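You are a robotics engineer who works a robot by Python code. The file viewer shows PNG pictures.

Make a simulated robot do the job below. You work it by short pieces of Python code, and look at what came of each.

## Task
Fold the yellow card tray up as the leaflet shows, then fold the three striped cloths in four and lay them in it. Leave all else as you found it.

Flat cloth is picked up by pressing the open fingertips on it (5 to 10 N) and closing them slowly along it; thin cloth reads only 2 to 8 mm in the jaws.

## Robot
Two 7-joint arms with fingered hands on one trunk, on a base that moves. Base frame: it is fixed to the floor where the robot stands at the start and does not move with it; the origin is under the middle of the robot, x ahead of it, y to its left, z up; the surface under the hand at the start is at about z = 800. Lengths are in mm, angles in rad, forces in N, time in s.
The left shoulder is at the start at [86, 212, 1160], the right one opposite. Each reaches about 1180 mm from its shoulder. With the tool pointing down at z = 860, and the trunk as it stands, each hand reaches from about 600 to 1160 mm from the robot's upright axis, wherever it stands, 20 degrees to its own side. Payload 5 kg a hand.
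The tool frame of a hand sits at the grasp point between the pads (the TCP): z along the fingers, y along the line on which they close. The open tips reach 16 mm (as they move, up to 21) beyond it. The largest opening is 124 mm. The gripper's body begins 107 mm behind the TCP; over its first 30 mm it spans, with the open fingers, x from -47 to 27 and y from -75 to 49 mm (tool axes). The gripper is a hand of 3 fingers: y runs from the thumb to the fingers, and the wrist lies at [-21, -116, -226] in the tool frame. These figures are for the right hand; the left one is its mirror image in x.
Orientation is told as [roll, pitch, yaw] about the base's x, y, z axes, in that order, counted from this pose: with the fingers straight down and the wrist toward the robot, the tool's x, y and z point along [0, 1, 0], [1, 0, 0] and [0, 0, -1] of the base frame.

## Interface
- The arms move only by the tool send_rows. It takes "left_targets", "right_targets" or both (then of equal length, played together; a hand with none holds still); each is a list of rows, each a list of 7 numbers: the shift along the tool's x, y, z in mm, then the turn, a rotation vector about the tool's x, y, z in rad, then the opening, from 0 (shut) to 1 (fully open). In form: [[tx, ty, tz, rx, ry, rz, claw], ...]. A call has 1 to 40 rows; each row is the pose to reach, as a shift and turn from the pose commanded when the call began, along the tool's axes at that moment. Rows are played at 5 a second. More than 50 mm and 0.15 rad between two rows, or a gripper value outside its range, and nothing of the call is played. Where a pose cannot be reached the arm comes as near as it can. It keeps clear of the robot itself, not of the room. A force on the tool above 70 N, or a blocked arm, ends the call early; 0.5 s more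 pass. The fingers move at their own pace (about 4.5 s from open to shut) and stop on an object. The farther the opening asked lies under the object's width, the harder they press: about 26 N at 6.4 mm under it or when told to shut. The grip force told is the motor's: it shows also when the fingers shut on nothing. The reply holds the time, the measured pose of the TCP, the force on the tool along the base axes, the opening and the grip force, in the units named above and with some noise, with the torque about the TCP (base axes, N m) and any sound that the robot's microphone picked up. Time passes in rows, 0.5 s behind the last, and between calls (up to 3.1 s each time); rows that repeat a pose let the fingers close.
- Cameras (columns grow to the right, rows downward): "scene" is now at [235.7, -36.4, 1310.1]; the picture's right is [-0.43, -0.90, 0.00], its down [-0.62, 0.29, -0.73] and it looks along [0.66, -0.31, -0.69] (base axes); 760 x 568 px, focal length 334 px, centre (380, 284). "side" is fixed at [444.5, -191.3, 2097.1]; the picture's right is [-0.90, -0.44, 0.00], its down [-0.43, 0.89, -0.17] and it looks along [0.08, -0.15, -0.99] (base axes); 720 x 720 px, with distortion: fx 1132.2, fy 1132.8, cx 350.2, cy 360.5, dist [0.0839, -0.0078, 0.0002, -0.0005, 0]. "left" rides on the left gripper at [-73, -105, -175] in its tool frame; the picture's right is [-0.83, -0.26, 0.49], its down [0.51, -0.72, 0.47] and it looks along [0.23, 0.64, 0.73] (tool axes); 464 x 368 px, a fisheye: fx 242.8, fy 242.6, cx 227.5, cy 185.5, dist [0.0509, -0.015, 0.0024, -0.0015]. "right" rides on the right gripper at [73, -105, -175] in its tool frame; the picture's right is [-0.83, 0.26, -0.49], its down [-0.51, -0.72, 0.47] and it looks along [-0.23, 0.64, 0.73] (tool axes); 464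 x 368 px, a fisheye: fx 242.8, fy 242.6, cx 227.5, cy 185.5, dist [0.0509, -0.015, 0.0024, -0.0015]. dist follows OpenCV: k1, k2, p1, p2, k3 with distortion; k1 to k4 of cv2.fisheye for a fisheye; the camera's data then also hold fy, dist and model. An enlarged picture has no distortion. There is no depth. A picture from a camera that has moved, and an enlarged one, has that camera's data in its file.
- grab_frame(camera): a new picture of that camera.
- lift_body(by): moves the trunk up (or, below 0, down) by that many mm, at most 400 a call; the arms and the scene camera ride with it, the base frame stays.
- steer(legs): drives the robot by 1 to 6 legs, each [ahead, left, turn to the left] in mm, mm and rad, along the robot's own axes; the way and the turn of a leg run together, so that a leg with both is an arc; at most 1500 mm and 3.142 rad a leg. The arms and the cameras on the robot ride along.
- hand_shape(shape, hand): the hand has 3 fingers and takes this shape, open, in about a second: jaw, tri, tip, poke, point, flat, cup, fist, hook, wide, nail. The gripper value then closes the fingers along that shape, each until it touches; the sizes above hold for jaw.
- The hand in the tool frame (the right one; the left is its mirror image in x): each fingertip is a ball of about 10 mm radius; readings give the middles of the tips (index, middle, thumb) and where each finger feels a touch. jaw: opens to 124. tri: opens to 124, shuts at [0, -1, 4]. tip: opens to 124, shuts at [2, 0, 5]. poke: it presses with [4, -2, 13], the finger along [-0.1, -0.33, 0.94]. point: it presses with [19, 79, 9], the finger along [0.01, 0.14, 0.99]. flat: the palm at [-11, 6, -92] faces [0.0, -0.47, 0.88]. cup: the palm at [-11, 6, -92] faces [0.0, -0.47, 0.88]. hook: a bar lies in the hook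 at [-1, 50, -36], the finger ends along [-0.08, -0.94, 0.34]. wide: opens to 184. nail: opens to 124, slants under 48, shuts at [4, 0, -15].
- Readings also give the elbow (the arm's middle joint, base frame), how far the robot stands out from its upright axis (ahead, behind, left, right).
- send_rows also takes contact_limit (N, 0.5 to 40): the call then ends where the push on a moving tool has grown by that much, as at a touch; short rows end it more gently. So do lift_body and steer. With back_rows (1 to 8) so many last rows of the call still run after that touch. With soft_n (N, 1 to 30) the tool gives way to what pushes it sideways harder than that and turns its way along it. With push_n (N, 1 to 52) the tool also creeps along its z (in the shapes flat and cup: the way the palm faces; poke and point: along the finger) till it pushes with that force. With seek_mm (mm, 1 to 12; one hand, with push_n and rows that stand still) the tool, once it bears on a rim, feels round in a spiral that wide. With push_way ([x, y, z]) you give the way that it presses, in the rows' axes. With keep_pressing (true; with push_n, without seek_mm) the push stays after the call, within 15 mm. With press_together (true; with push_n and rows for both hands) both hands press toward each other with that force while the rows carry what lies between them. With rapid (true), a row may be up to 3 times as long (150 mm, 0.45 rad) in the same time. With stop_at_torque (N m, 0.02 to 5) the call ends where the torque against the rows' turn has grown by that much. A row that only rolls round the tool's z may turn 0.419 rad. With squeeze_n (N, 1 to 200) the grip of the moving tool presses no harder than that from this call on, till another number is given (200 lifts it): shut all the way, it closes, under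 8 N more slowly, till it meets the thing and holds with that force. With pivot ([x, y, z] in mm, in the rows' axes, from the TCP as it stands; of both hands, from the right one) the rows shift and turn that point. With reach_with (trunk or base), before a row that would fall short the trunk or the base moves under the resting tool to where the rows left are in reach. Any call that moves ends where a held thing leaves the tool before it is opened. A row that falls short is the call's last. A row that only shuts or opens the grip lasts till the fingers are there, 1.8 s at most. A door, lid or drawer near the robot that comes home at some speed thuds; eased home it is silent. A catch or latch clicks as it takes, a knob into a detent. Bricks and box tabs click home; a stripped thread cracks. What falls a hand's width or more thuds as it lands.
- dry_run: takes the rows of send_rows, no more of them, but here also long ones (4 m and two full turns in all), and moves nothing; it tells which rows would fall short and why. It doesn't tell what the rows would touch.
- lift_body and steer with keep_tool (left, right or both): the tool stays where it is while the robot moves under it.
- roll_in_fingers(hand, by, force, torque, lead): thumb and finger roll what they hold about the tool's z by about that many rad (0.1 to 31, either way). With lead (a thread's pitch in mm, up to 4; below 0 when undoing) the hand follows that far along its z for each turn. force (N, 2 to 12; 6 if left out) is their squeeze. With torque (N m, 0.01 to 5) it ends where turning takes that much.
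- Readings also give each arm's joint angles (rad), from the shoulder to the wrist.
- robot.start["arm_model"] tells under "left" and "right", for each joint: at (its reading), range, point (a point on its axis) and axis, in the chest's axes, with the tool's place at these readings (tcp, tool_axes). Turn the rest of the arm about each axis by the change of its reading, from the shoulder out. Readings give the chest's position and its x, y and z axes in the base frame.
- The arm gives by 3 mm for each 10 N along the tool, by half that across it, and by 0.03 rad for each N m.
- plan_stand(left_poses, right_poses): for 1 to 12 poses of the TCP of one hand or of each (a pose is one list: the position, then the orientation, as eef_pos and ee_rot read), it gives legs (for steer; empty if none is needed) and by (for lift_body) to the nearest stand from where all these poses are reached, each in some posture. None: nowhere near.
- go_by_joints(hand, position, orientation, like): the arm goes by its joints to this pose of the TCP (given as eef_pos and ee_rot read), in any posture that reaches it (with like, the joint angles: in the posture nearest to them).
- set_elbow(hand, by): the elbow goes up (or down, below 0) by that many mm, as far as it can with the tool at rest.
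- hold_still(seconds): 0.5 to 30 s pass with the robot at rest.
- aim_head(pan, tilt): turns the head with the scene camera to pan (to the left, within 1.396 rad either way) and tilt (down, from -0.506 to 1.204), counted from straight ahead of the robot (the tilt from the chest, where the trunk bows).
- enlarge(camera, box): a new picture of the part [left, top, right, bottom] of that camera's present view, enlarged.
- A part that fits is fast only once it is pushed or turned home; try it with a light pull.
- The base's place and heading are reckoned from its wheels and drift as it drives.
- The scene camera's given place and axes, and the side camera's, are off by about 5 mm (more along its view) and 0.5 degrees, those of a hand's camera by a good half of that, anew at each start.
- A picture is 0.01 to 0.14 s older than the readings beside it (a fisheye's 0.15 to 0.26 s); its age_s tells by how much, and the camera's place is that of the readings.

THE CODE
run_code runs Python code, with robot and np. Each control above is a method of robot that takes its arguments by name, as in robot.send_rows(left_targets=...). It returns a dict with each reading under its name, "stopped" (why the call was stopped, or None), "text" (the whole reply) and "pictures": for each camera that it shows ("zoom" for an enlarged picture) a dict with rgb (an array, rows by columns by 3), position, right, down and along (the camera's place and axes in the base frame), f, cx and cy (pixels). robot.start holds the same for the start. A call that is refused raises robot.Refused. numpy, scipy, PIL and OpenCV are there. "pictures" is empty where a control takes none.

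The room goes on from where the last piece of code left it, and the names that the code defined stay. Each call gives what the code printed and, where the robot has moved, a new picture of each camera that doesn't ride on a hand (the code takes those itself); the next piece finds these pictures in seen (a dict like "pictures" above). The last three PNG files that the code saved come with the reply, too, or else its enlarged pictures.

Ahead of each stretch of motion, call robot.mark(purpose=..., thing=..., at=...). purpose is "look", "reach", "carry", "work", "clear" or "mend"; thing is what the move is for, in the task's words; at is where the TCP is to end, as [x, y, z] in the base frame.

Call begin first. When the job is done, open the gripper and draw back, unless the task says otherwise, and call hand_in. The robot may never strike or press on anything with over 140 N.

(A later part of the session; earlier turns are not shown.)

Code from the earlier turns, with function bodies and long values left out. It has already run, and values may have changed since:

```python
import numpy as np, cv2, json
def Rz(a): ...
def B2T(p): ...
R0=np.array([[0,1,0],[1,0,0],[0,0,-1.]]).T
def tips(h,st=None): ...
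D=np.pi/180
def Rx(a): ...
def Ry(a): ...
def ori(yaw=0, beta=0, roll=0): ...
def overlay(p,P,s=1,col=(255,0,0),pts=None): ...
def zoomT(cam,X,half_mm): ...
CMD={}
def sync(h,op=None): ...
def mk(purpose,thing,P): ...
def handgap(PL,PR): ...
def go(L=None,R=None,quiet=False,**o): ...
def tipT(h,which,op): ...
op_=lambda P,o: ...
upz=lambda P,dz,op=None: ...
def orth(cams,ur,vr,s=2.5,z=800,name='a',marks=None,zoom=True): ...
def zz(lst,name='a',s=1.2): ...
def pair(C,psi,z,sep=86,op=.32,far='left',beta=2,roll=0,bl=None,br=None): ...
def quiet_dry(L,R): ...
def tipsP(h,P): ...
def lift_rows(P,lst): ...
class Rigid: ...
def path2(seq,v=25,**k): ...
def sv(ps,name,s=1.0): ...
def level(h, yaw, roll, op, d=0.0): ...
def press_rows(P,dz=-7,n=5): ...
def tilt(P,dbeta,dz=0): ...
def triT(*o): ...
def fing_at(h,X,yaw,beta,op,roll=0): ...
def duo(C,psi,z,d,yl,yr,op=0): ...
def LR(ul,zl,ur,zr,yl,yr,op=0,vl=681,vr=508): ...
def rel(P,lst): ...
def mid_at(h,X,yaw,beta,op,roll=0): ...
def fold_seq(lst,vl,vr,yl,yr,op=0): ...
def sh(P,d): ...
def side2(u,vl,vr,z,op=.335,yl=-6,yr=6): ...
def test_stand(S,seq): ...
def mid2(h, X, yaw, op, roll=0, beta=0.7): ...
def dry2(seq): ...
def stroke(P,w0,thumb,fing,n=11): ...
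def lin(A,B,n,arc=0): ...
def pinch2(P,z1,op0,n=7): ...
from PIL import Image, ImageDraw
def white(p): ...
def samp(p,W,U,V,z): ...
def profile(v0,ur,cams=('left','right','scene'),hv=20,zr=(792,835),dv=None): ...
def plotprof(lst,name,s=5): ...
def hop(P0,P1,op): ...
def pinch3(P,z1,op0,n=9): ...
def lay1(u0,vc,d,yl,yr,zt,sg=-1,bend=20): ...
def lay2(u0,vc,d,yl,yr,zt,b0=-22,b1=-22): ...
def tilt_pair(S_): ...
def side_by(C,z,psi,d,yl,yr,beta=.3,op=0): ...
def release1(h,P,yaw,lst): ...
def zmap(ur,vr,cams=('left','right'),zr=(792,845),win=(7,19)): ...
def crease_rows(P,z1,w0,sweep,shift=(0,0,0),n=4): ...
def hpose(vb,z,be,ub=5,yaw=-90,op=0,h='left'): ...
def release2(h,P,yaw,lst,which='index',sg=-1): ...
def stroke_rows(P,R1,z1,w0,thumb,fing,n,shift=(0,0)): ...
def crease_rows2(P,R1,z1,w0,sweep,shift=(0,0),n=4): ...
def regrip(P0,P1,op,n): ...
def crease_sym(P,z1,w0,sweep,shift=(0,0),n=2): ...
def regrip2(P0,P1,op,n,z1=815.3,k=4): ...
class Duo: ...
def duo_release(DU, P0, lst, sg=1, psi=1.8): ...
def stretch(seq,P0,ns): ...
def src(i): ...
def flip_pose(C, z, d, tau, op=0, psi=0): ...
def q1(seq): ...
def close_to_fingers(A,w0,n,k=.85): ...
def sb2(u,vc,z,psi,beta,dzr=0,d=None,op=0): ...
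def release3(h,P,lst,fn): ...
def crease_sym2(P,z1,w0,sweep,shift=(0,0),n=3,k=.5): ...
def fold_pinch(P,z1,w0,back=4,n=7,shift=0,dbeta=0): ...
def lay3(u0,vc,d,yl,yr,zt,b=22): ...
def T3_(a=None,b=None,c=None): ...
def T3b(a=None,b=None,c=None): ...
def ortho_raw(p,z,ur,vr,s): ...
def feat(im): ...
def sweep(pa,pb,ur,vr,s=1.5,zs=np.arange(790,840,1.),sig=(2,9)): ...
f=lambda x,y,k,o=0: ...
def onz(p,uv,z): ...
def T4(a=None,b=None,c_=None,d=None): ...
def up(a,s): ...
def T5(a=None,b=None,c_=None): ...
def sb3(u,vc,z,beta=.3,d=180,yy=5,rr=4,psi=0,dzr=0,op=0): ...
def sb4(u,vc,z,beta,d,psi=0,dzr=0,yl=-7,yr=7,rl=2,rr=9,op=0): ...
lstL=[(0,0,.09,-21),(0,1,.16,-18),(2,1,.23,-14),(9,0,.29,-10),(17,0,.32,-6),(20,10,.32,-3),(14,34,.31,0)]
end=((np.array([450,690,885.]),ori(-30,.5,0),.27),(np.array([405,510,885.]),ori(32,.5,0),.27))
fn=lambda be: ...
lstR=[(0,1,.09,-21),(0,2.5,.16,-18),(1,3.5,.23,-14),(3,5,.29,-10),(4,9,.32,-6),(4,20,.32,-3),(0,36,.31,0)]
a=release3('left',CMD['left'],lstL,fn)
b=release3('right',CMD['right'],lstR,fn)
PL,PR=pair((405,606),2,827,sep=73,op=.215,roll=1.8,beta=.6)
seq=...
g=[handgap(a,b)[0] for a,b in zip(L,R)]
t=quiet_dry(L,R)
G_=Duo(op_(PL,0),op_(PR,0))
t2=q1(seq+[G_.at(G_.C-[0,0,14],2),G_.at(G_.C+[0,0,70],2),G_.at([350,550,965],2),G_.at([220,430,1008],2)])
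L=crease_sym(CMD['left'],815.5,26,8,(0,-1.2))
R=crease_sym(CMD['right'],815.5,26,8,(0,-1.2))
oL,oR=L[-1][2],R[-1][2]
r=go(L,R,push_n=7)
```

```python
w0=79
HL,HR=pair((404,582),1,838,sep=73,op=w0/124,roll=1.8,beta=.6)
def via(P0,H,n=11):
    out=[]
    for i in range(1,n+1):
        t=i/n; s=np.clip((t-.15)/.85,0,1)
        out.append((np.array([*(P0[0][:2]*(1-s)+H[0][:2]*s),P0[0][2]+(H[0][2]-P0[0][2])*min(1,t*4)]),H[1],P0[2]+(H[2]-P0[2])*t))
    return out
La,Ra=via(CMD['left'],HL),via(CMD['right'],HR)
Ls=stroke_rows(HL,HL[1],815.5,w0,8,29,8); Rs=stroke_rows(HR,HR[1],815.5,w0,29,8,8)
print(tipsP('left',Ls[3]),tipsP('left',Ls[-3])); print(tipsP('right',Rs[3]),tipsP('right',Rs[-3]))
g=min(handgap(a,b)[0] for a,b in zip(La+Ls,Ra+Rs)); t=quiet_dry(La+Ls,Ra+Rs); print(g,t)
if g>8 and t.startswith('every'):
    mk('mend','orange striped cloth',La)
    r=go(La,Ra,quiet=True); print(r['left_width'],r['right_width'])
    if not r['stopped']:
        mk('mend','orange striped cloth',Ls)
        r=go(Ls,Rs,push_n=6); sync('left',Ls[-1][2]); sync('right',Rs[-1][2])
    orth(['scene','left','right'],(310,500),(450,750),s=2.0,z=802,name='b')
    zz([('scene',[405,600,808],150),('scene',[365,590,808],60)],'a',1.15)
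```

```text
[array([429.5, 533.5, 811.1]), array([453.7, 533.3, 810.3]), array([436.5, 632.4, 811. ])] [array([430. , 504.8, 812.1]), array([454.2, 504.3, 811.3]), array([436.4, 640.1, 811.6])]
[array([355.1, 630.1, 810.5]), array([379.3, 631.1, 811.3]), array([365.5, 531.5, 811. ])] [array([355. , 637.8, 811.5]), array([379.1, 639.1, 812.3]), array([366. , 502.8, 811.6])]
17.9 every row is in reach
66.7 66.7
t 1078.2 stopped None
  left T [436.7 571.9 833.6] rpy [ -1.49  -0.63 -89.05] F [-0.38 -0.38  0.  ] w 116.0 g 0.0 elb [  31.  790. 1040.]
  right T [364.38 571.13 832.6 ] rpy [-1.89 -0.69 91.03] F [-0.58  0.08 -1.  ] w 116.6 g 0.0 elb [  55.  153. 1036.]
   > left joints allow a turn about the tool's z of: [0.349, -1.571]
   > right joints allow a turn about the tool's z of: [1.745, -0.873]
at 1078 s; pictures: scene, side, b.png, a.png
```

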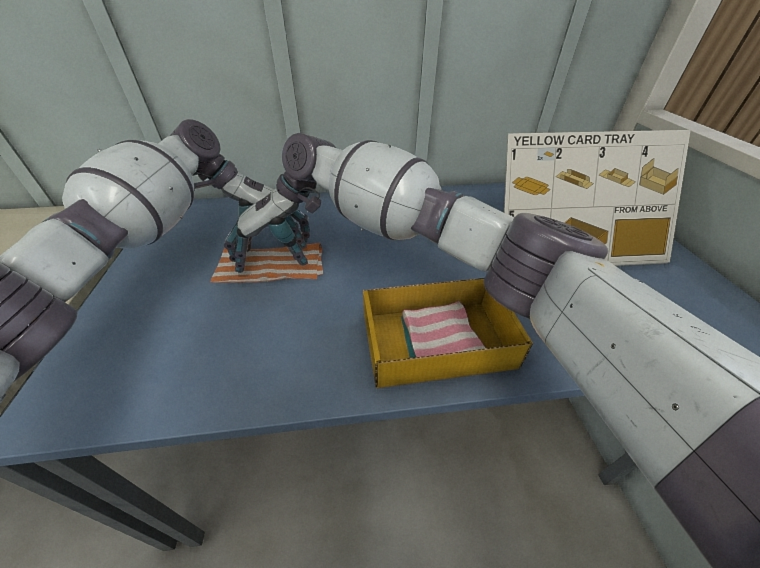

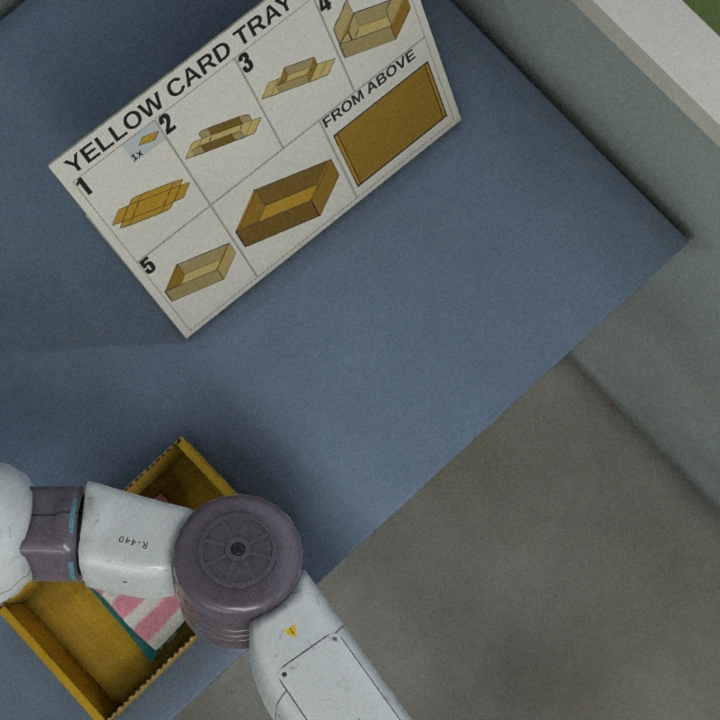

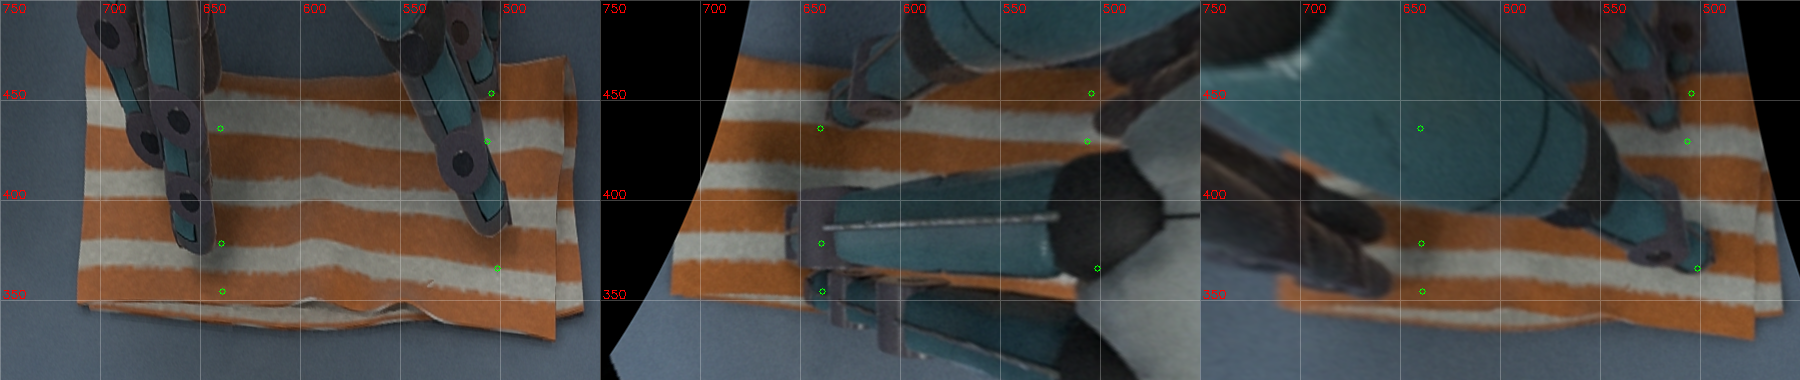

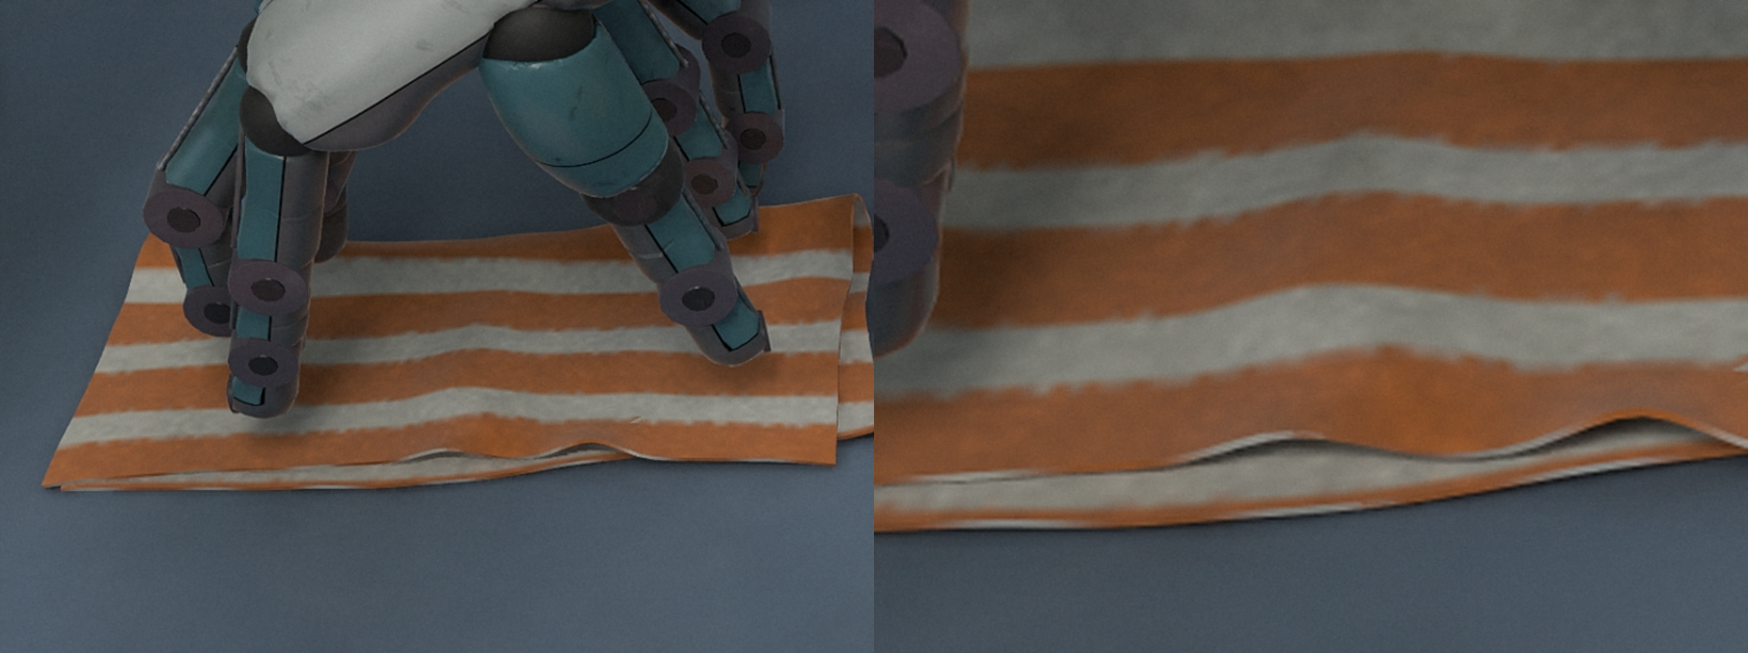

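```python
PL,PR=pair((402.5,588.3),-2,816,sep=72,op=.41,roll=1.8,beta=.6)
TL=(np.array([*PL[0][:2],831.]),PL[1],.41); TR=(np.array([*PR[0][:2],831.]),PR[1],.41)
La=lin(CMD['left'],TL,12)+[TL]; Ra=lin(CMD['right'],TR,12)+[TR]
Lb=pinch3(TL,815.3,.41,11); Rb=pinch3(TR,815.3,.41,11)
print(tipsP('left',Lb[2]),tipsP('right',Rb[2]),min(handgap(a,b)[0] for a,b in zip(La+Lb,Ra+Rb)))
t=quiet_dry(La+Lb,Ra+Rb); print(t)
if t.startswith('every'):
    mk('reach','orange striped cloth',La)
    r=go(La,Ra,quiet=True); print(r['left_width'],r['right_width'],np.round(B2T(tips('left')),1),np.round(B2T(tips('right')),1))
    orth(['scene','left','right'],(310,500),(440,740),s=2.0,z=802,name='c')
    if not r['stopped'] and abs(r['left_width']-51)<3.5 and abs(r['right_width']-51)<3.5:
        mk('work','orange striped cloth',Lb)
        r=go(Lb,Rb,push_n=9); CMD['left']=op_(CMD['left'],0); CMD['right']=op_(CMD['right'],0); print(r['left_fingertips'],r['right_fingertips'])
        orth(['scene','left','right'],(310,500),(440,740),s=2.0,z=802,name='b')
        zz([('scene',[402,588,808],135),('scene',[360,588,815],55)],'a',1.15)
```

```text
[array([425.4, 552.4, 810.7]), array([449.6, 551.2, 809.9]), array([436.6, 623.1, 810.9])] [array([356.2, 625. , 810.1]), array([380.4, 624.6, 810.9]), array([362.4, 553.7, 810.9])] 16.7
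every row is in reach
49.6 49.0 [[425.8 555.  826.2]
 [448.3 552.4 825. ]
 [435.9 622.2 826. ]] [[357.4 621.5 825.9]
 [381.  623.  827.8]
 [362.5 554.8 826.4]]
t 1086.8 stopped None
  left T [434.74 585.64 814.1 ] rpy [ -1.78  -0.8  -92.09] F [ 0.13 -0.81  9.7 ] w 9.6 g 26.3 elb [  33.  780. 1035.]
  right T [363.89 589.84 814.8 ] rpy [-2.01 -0.97 87.93] F [ 0.88  1.25 10.5 ] w 5.8 g 26.5 elb [  53.  165. 1024.]
   > left_mean force: [-0.62, -0.42, 9.21]
   > right_mean force: [0.16, 0.73, 9.2]
   > left joints allow a turn about the tool's z of: [0.349, -1.571]
   > right joints allow a turn about the tool's z of: [1.571, -0.698]
[[-8.7, 14.0, 3.2], [15.1, 12.3, 2.7], [-2.1, -6.1, 1.3]] [[9.0, 12.0, 4.0], [-14.9, 9.4, 2.9], [1.2, -6.2, 2.1]]
at 1087 s; pictures: scene, side, c.png, b.png, a.png
```

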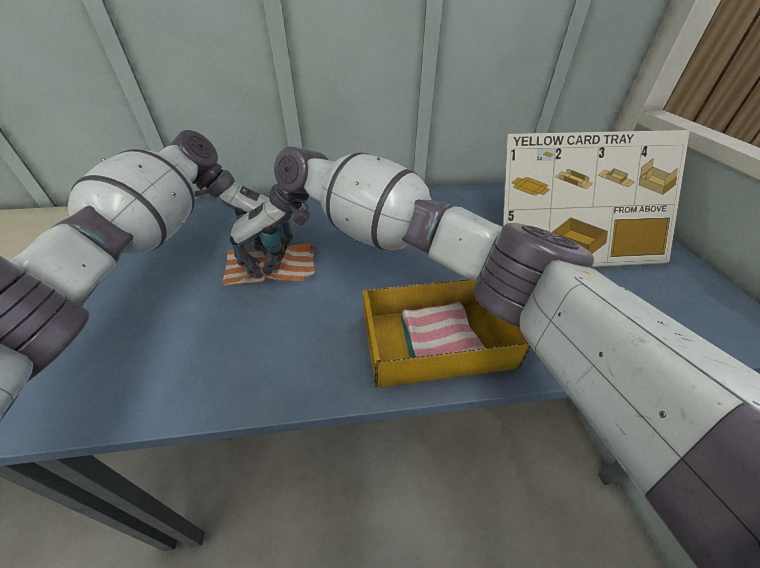

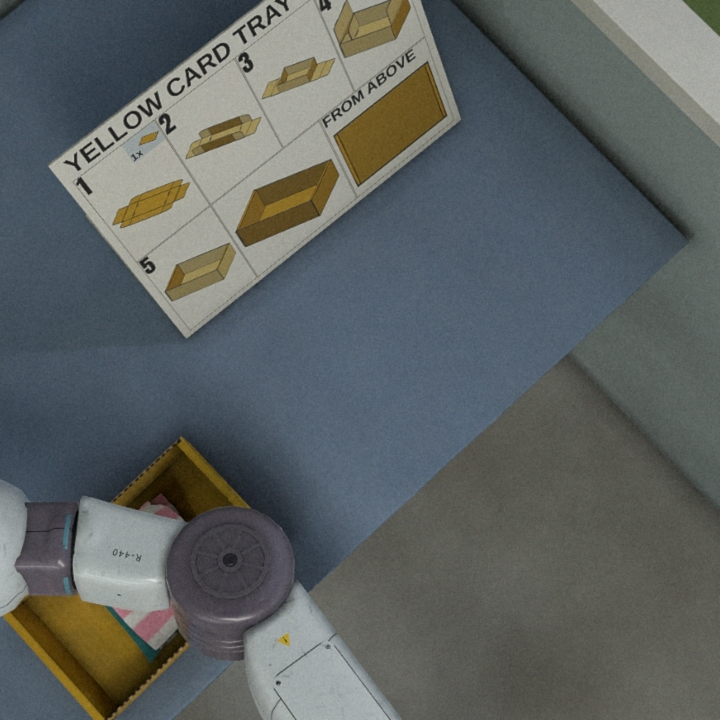

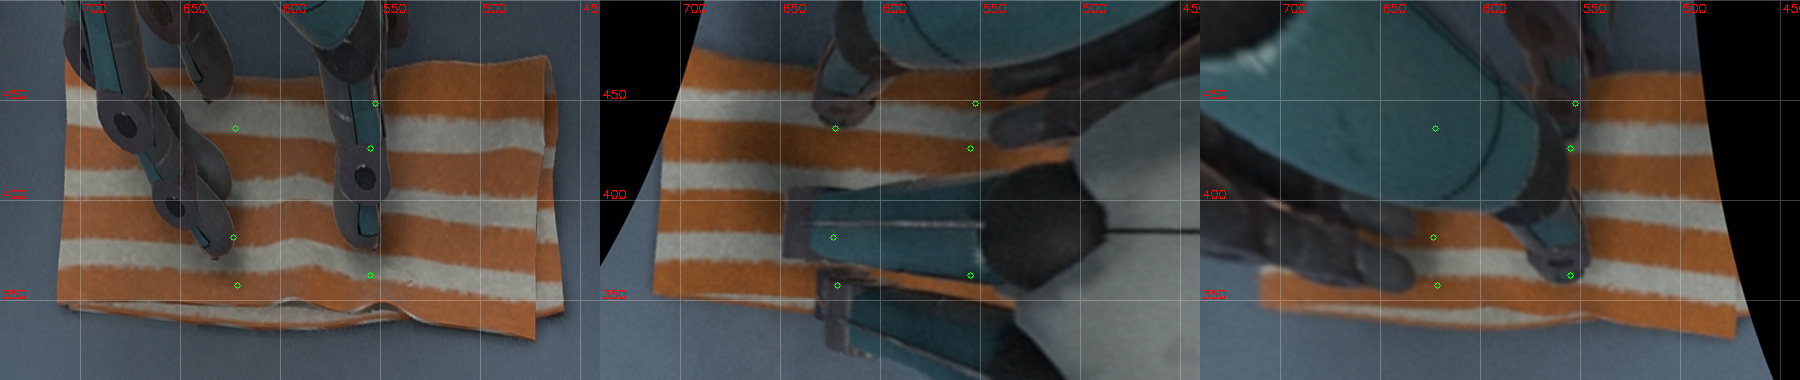

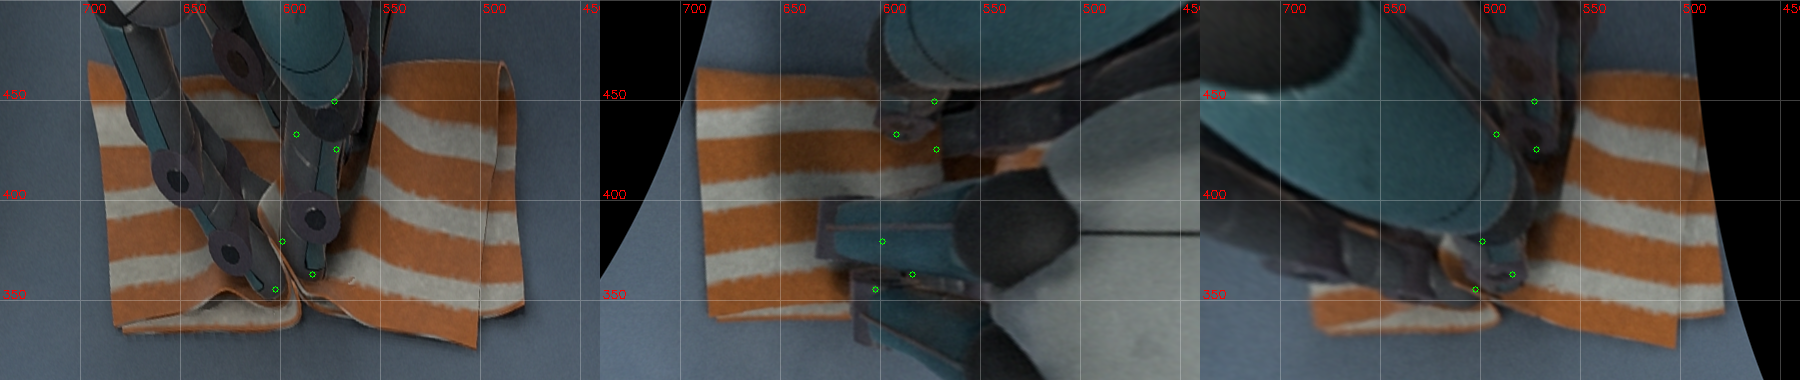

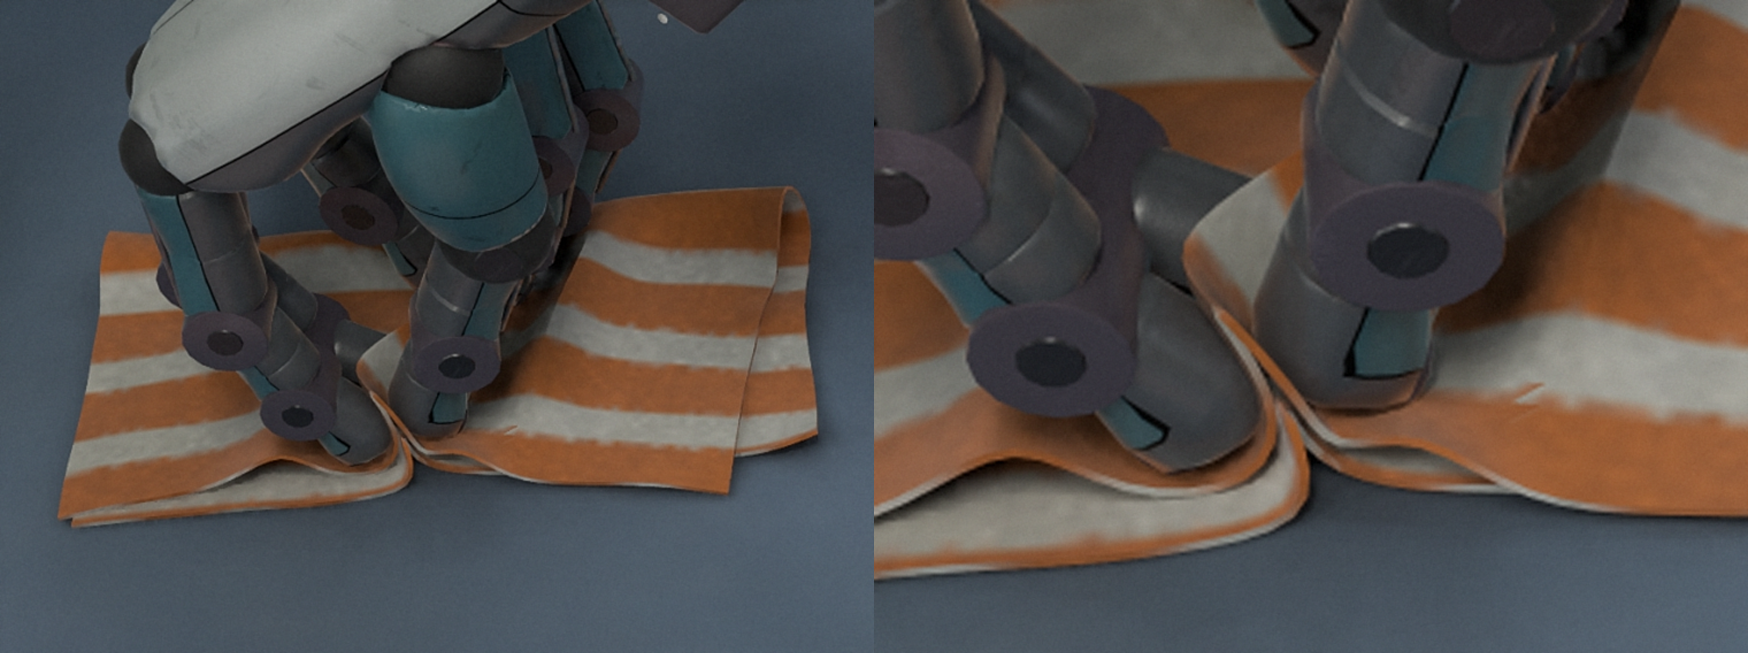

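```python
sync('left',0); sync('right',0)
AL=(CMD['left'][0],Rz(-92*D)@Ry(-.85*D)@Rx(-1.8*D)@R0,0); AR=(CMD['right'][0],Rz(88*D)@Ry(-.4*D)@Rx(-1.8*D)@R0,0)
SL=stroke(AL,0,16,29,14); SR=stroke(AR,0,36,29,14)
Ls=[AL]+SL+[SL[-1],upz(SL[-1],12),upz(SL[-1],26)]; Rs=[AR]+SR+[SR[-1],upz(SR[-1],12),upz(SR[-1],26)]
print(tipsP('left',SL[-1]),tipsP('right',SR[-1]))
g=min(handgap(a,b)[0] for a,b in zip(Ls,Rs)); t=quiet_dry(Ls,Rs); print(g,t)
if g>8 and t.startswith('every'):
    mk('mend','orange striped cloth',Ls)
    r=go(Ls,Rs,push_n=6); sync('left',Ls[-1][2]); sync('right',Rs[-1][2])
    orth(['scene','left','right'],(310,500),(440,740),s=2.0,z=802,name='b')
    zz([('scene',[405,588,808],150),('scene',[365,590,808],60)],'a',1.15)
```

```text
[array([424.5, 547.3, 809.7]), array([448.7, 546. , 808.9]), array([435.5, 612.2, 809.6])] [array([356.7, 628.6, 809.5]), array([380.9, 628.3, 810.3]), array([362.4, 543.4, 810.4])]
15.2 every row is in reach
t 1092.4 stopped None
  left T [434.95 580.07 829.3 ] rpy [ -2.01  -0.57 -92.09] F [-0.42 -0.29  0.3 ] w 41.5 g 0.0 elb [  33.  781. 1040.]
  right T [363.8 586.  829.2] rpy [-1.49  0.   87.93] F [-0.6   0.39 -0.9 ] w 59.7 g 0.1 elb [  56.  164. 1032.]
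   > left joints allow a turn about the tool's z of: [0.349, -1.571]
   > right joints allow a turn about the tool's z of: [1.571, -0.698]
at 1092 s; pictures: scene, side, b.png, a.png
```

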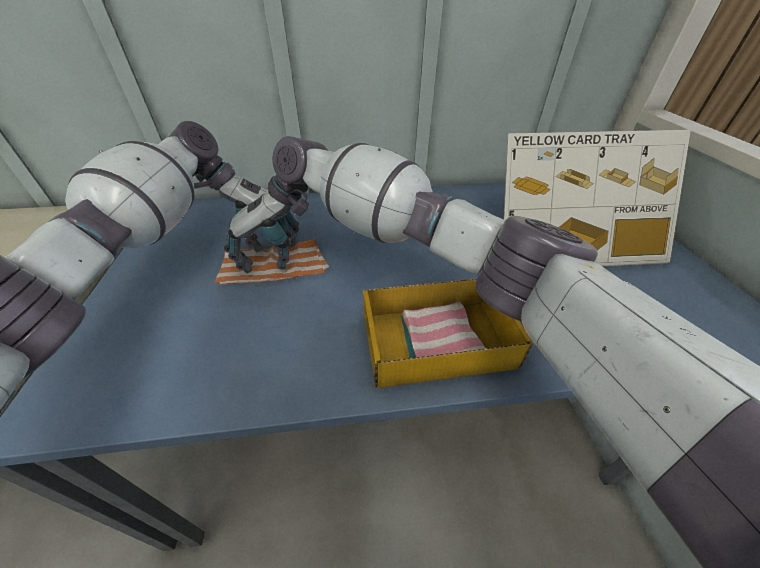

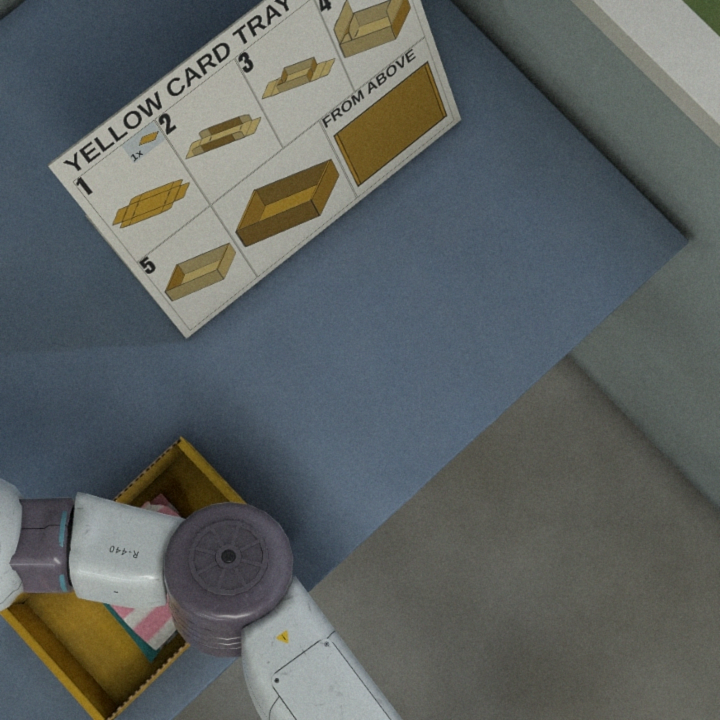

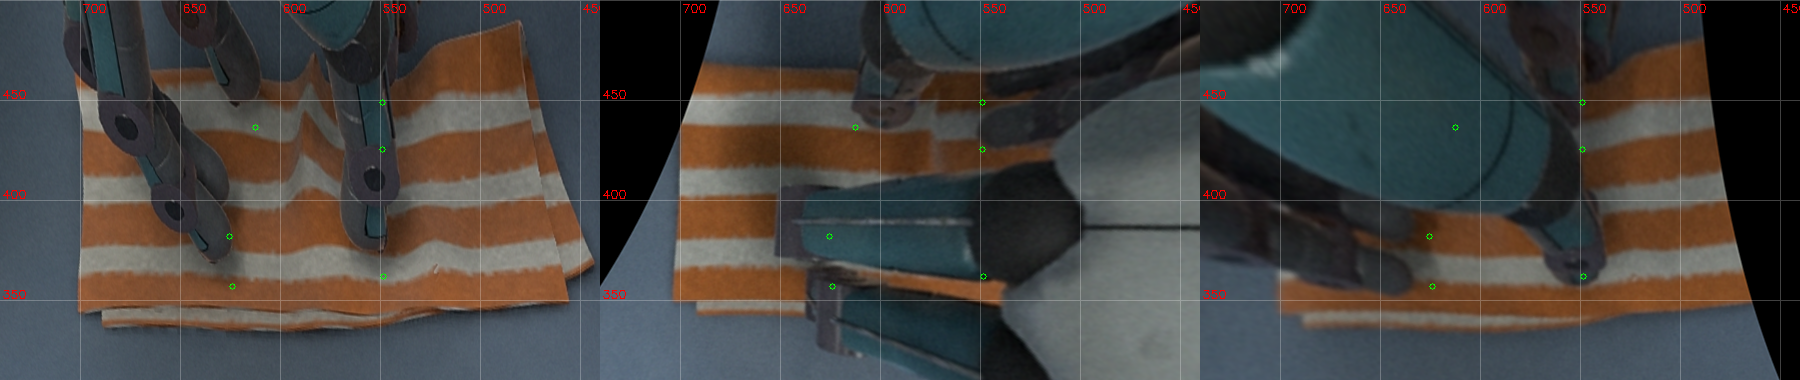

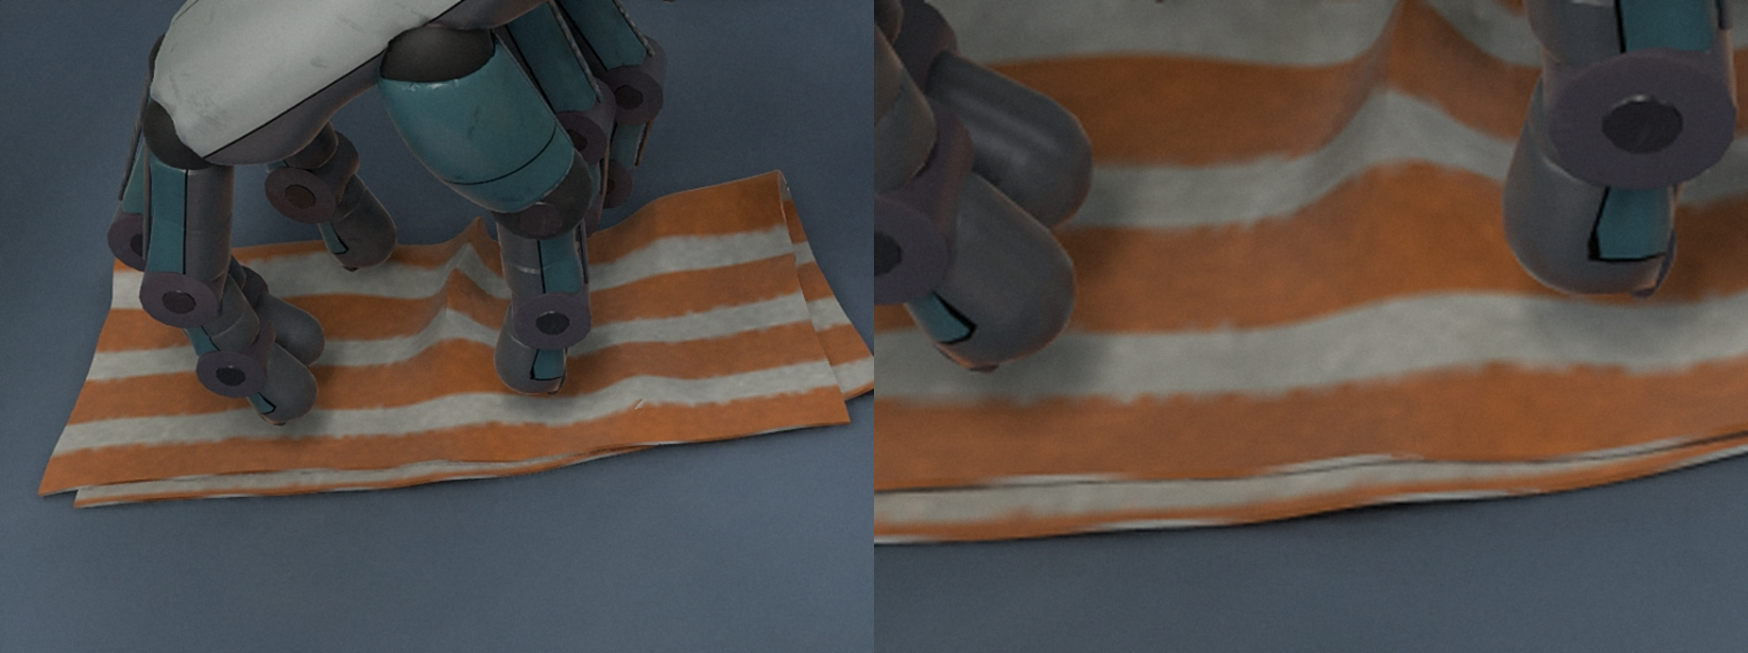

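```python
seq=[((np.array([438,590,858.]),ori(-90,.6,-1.8),.3),(np.array([364,575,858.]),ori(87,.6,-1.8),.42)),
     ((np.array([445,640,872.]),ori(-60,.6,-1),.26),(np.array([385,520,875.]),ori(62,.6,-1),.32)),
     ((np.array([455,688,862.]),ori(-6,.6,0),.2),(np.array([455,488,862.]),ori(12,.6,0),.22))]
L,R=path2(seq,v=20); g=[handgap(a,b)[0] for a,b in zip(L,R)]; t=quiet_dry(L,R); print(len(L),np.round(g),t)
if min(g)>10 and t.startswith('every'):
    mk('mend','orange striped cloth',L)
    r=go(L,R)
    orth(['scene','left','right'],(310,510),(430,730),s=2.0,z=802,name='b')
    sR=zoomT('scene',[455,490,808],50); sL=zoomT('scene',[455,690,805],50); lL=zoomT('left',[455,690,805],50); rR=zoomT('right',[455,490,808],50); lR=zoomT('left',[455,490,808],55); rL=zoomT('right',[455,690,805],55)
    Image.fromarray(np.hstack([overlay(p,{},1.1)[:510] for p in (sL,lL,rL)])).save('a.png')
    Image.fromarray(np.hstack([overlay(p,{},1.1)[:510] for p in (sR,lR,rR)])).save('c.png')
```

```text
17 [ 17.  17.  19.  15.  20.  16.  16.  27.  43.  60.  76.  90. 104.  88.  65.  46.  36.] every row is in reach
t 1096.2 stopped None
  left T [454.15 688.1  860.9 ] rpy [-0.11 -0.4  -5.69] F [-0.28 -0.12 -0.3 ] w 24.9 g 0.1 elb [ -49.  927. 1033.]
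  right T [455.48 487.71 861.3 ] rpy [ 0.11 -0.57 12.24] F [-0.38  0.38 -0.7 ] w 27.0 g 0.0 elb [  55.  107. 1065.]
   > left joints allow a turn about the tool's z of: [1.571, -2.269]
   > right joints allow a turn about the tool's z of: [1.571, -1.571]
at 1096 s; pictures: scene, side, b.png, a.png, c.png
```

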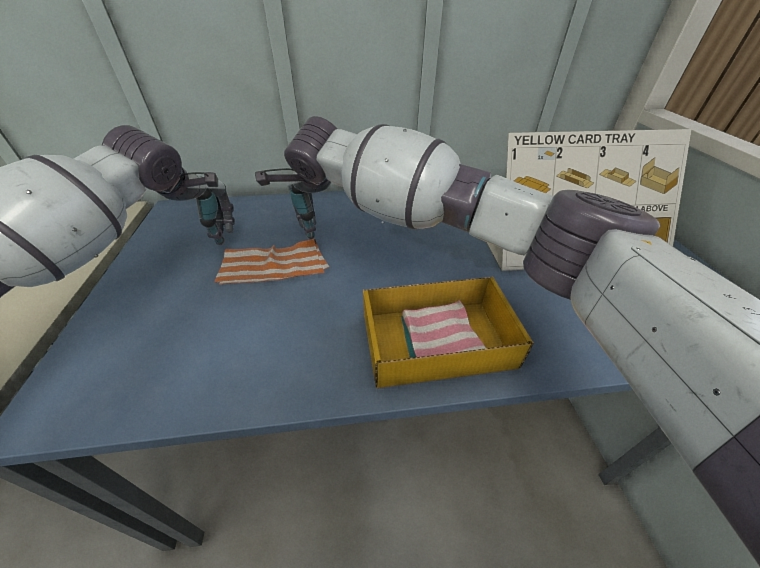

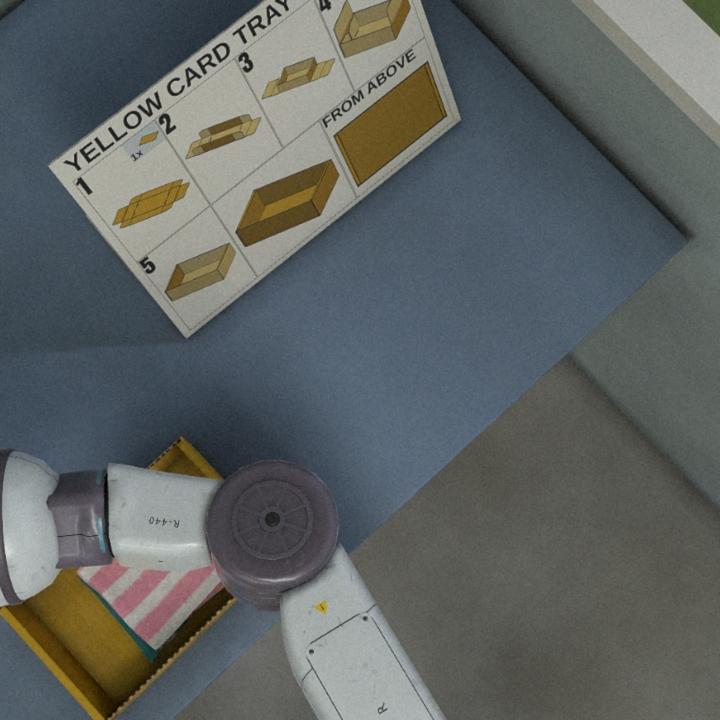

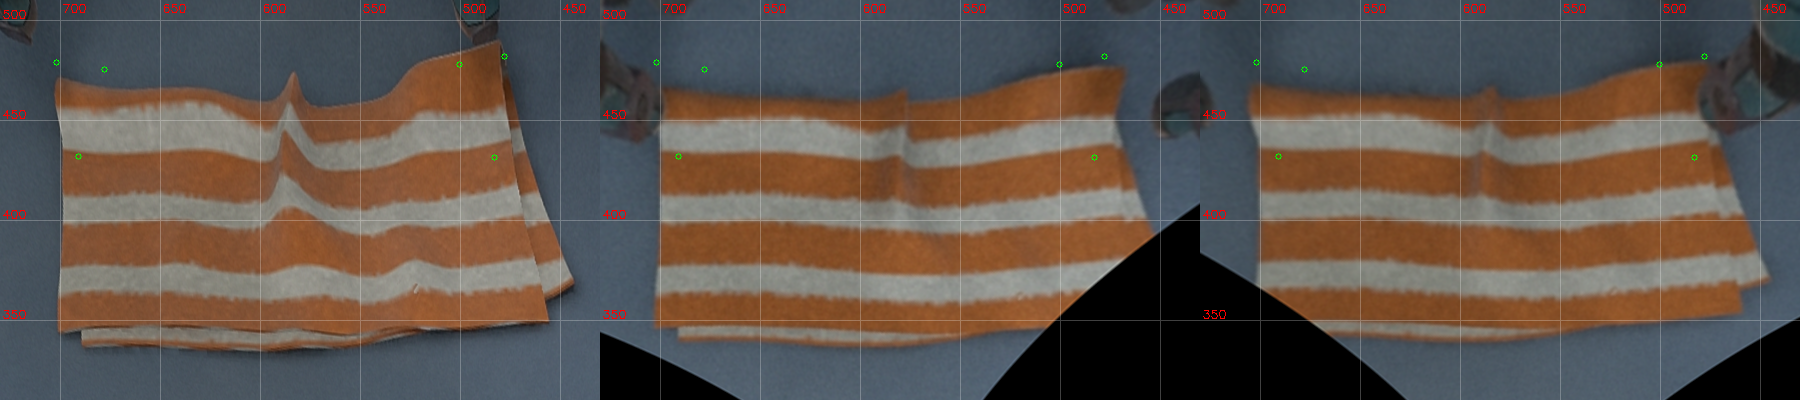

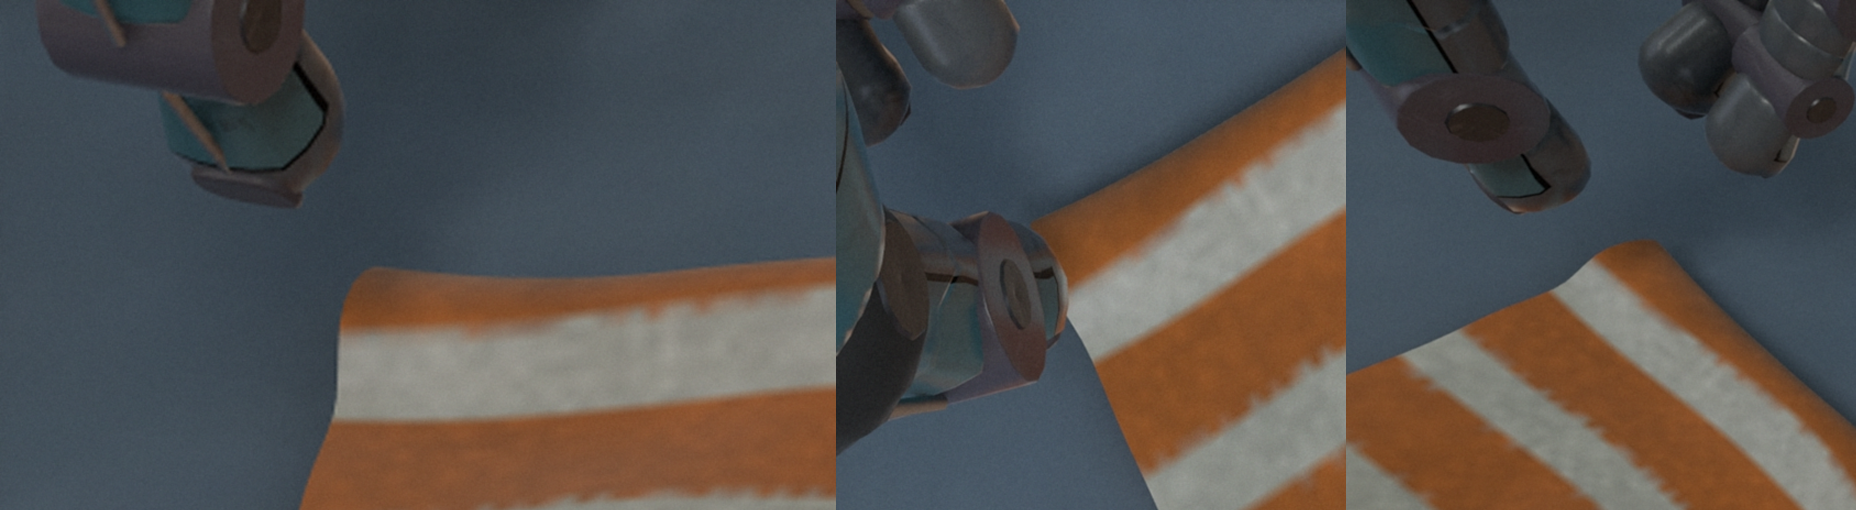

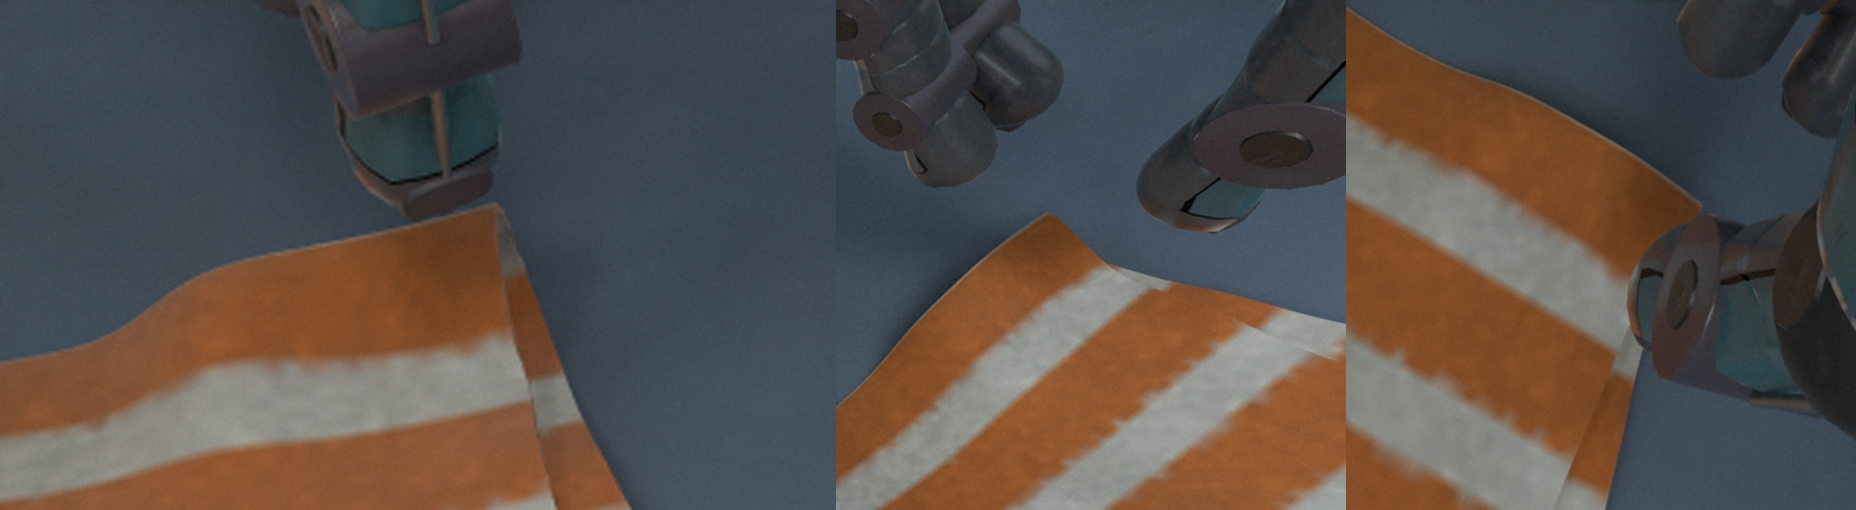

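```python
k=1.1
g3=lambda a,b,c_,P: triT(*[(p,np.array([x[0]-o,x[1]])/k) for p,x,o in zip(P,(a,b,c_),(0,836,1346)) if x])
PLs=(sL,lL,rL); PRs=(sR,lR,rR)
print('L w5 far',g3((340,333),None,(1592,258),PLs),'w5 near',g3((335,420),(1097,362),(1552,292),PLs))
print('L crest',g3((372,268),None,(1640,240),PLs),g3(None,(1035,220),(1655,245),PLs))
print('R apex',g3((498,204),(1050,213),(1702,206),PRs),'w5 far',g3((507,335),(1108,265),None,PRs),'w5 near',g3((530,403),(1152,287),(1618,355),PRs))
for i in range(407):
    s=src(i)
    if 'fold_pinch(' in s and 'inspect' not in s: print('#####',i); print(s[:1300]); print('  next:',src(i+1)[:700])
```

```text
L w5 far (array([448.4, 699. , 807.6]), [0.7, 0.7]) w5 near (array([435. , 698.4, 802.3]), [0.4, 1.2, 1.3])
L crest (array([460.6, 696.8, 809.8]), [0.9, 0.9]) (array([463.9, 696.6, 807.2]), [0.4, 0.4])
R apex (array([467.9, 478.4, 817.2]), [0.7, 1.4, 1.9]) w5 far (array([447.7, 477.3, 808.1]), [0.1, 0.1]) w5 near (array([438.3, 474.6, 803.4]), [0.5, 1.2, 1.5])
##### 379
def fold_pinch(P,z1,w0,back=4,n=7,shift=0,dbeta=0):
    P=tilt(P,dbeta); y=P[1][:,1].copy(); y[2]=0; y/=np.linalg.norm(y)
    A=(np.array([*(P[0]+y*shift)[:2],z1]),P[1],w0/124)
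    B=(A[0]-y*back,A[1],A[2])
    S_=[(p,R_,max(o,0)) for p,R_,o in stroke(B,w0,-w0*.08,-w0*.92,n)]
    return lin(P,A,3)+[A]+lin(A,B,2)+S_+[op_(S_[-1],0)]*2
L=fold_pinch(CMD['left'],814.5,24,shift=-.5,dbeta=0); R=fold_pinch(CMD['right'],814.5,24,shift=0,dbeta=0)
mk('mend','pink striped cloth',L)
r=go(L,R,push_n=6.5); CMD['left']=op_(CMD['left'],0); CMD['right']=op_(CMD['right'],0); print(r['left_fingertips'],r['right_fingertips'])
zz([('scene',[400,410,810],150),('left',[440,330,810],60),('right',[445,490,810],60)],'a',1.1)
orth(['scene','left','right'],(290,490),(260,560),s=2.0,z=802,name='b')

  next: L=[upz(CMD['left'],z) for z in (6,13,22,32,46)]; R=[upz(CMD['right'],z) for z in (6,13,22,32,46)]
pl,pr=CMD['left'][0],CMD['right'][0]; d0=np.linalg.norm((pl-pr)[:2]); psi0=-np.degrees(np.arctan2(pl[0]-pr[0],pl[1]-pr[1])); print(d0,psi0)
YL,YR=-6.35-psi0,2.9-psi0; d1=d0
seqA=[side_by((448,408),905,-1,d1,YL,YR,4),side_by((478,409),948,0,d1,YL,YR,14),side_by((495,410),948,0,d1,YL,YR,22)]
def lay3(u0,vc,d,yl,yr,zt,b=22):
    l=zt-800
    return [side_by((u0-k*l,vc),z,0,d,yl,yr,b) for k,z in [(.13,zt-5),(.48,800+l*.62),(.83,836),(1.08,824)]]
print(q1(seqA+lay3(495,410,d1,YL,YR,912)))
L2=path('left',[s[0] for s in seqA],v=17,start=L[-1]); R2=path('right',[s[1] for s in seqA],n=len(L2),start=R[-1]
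at 1096 s; pictures: none, as the robot has not moved
```

```python
def scoop(h,P0,thumb_xy,yaw,w0,bmax,n=8,z1=814.5,adv=3):
    R0_=ori(yaw,.6,0); y=ori(yaw,0,0)[:,1]
    t0=np.array([*thumb_xy,z1])+np.array([0,0,(R0_@tipT(h,'thumb',w0/124))[2]])
    at=lambda be,op,du: (t0+y*du-ori(yaw,be,0)@tipT(h,'thumb',op),ori(yaw,be,0),op)
    A=at(.6,w0/124,0); H=upz(A,14)
    app=lin(P0,H,3)
    rows_=lin(H,A,2)+[A]
    for i in range(1,n+1):
        t=i/n; rows_.append(at(.6+(bmax-.6)*np.clip((t-.15)/.55,0,1),w0/124*(1-t),adv*t))
    return app,rows_+[rows_[-1]]*2
La,Lb=scoop('left',CMD['left'],(437.5,680),-4,24,9); Ra,Rb=scoop('right',CMD['right'],(441,491),12,26,4)
for i in (2,6,10): print(tipsP('left',Lb[i]),tipsP('right',Rb[i]))
g=min(handgap(a,b)[0] for a,b in zip(La+Lb,Ra+Rb)); t=quiet_dry(La+Lb,Ra+Rb); print(g,t)
if g>8 and t.startswith('every'):
    mk('mend','orange striped cloth',Lb)
    r=go(La,Ra,quiet=True)
    r=go(Lb,Rb,push_n=6.5); CMD['left']=op_(CMD['left'],0); CMD['right']=op_(CMD['right'],0); print(r['left_fingertips'],r['right_fingertips'])
    zz([('scene',[420,585,810],150),('left',[445,500,810],60),('right',[445,680,810],60)],'a',1.1)
    zz([('scene',[450,690,810],45),('scene',[450,485,810],45)],'c',1.2)
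    orth(['scene','left','right'],(310,510),(430,730),s=2.0,z=802,name='b')
```

```text
[array([481.4, 668.2, 809.9]), array([483.3, 692.3, 809.9]), array([437.5, 680. , 810.6])] [array([484.8, 509.2, 809.9]), array([490. , 485.6, 809.9]), array([441. , 491. , 810.6])]
[array([471.1, 668.9, 812.8]), array([472.8, 693.1, 812.8]), array([439. , 679.9, 810.6])] [array([473.7, 506.9, 811. ]), array([478.9, 483.2, 811. ]), array([442.5, 491.3, 810.6])]
[array([460.8, 669.7, 812.7]), array([462.5, 693.8, 812.7]), array([440.5, 679.8, 810.6])] [array([462.7, 504.5, 810.8]), array([467.7, 480.8, 810.8]), array([443.9, 491.6, 810.6])]
13.9 every row is in reach
t 1100.5 stopped None
  left T [450.44 677.7  813.7 ] rpy [-0.29 -9.   -3.74] F [ 1.08 -0.74  7.3 ] w 4.9 g 25.6 elb [-75. 939. 998.]
  right T [455.48 493.04 812.7 ] rpy [ 0.11 -4.13 12.02] F [ 1.02 -0.11  6.9 ] w 6.1 g 25.7 elb [  47.  106. 1032.]
   > left_mean force: [0.92, -0.7, 6.69]
   > right_mean force: [1.33, -0.17, 7.97]
   > left joints allow a turn about the tool's z of: [2.094, -2.793]
   > right joints allow a turn about the tool's z of: [1.745, -1.571]
[[-7.2, 10.8, 4.6], [15.3, 8.8, 4.0], [-0.6, -4.4, 0.6]] [[10.0, 11.4, 4.4], [-15.7, 8.4, 1.8], [1.2, -4.4, -0.7]]
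at 1101 s; pictures: scene, side, a.png, c.png, b.png
```

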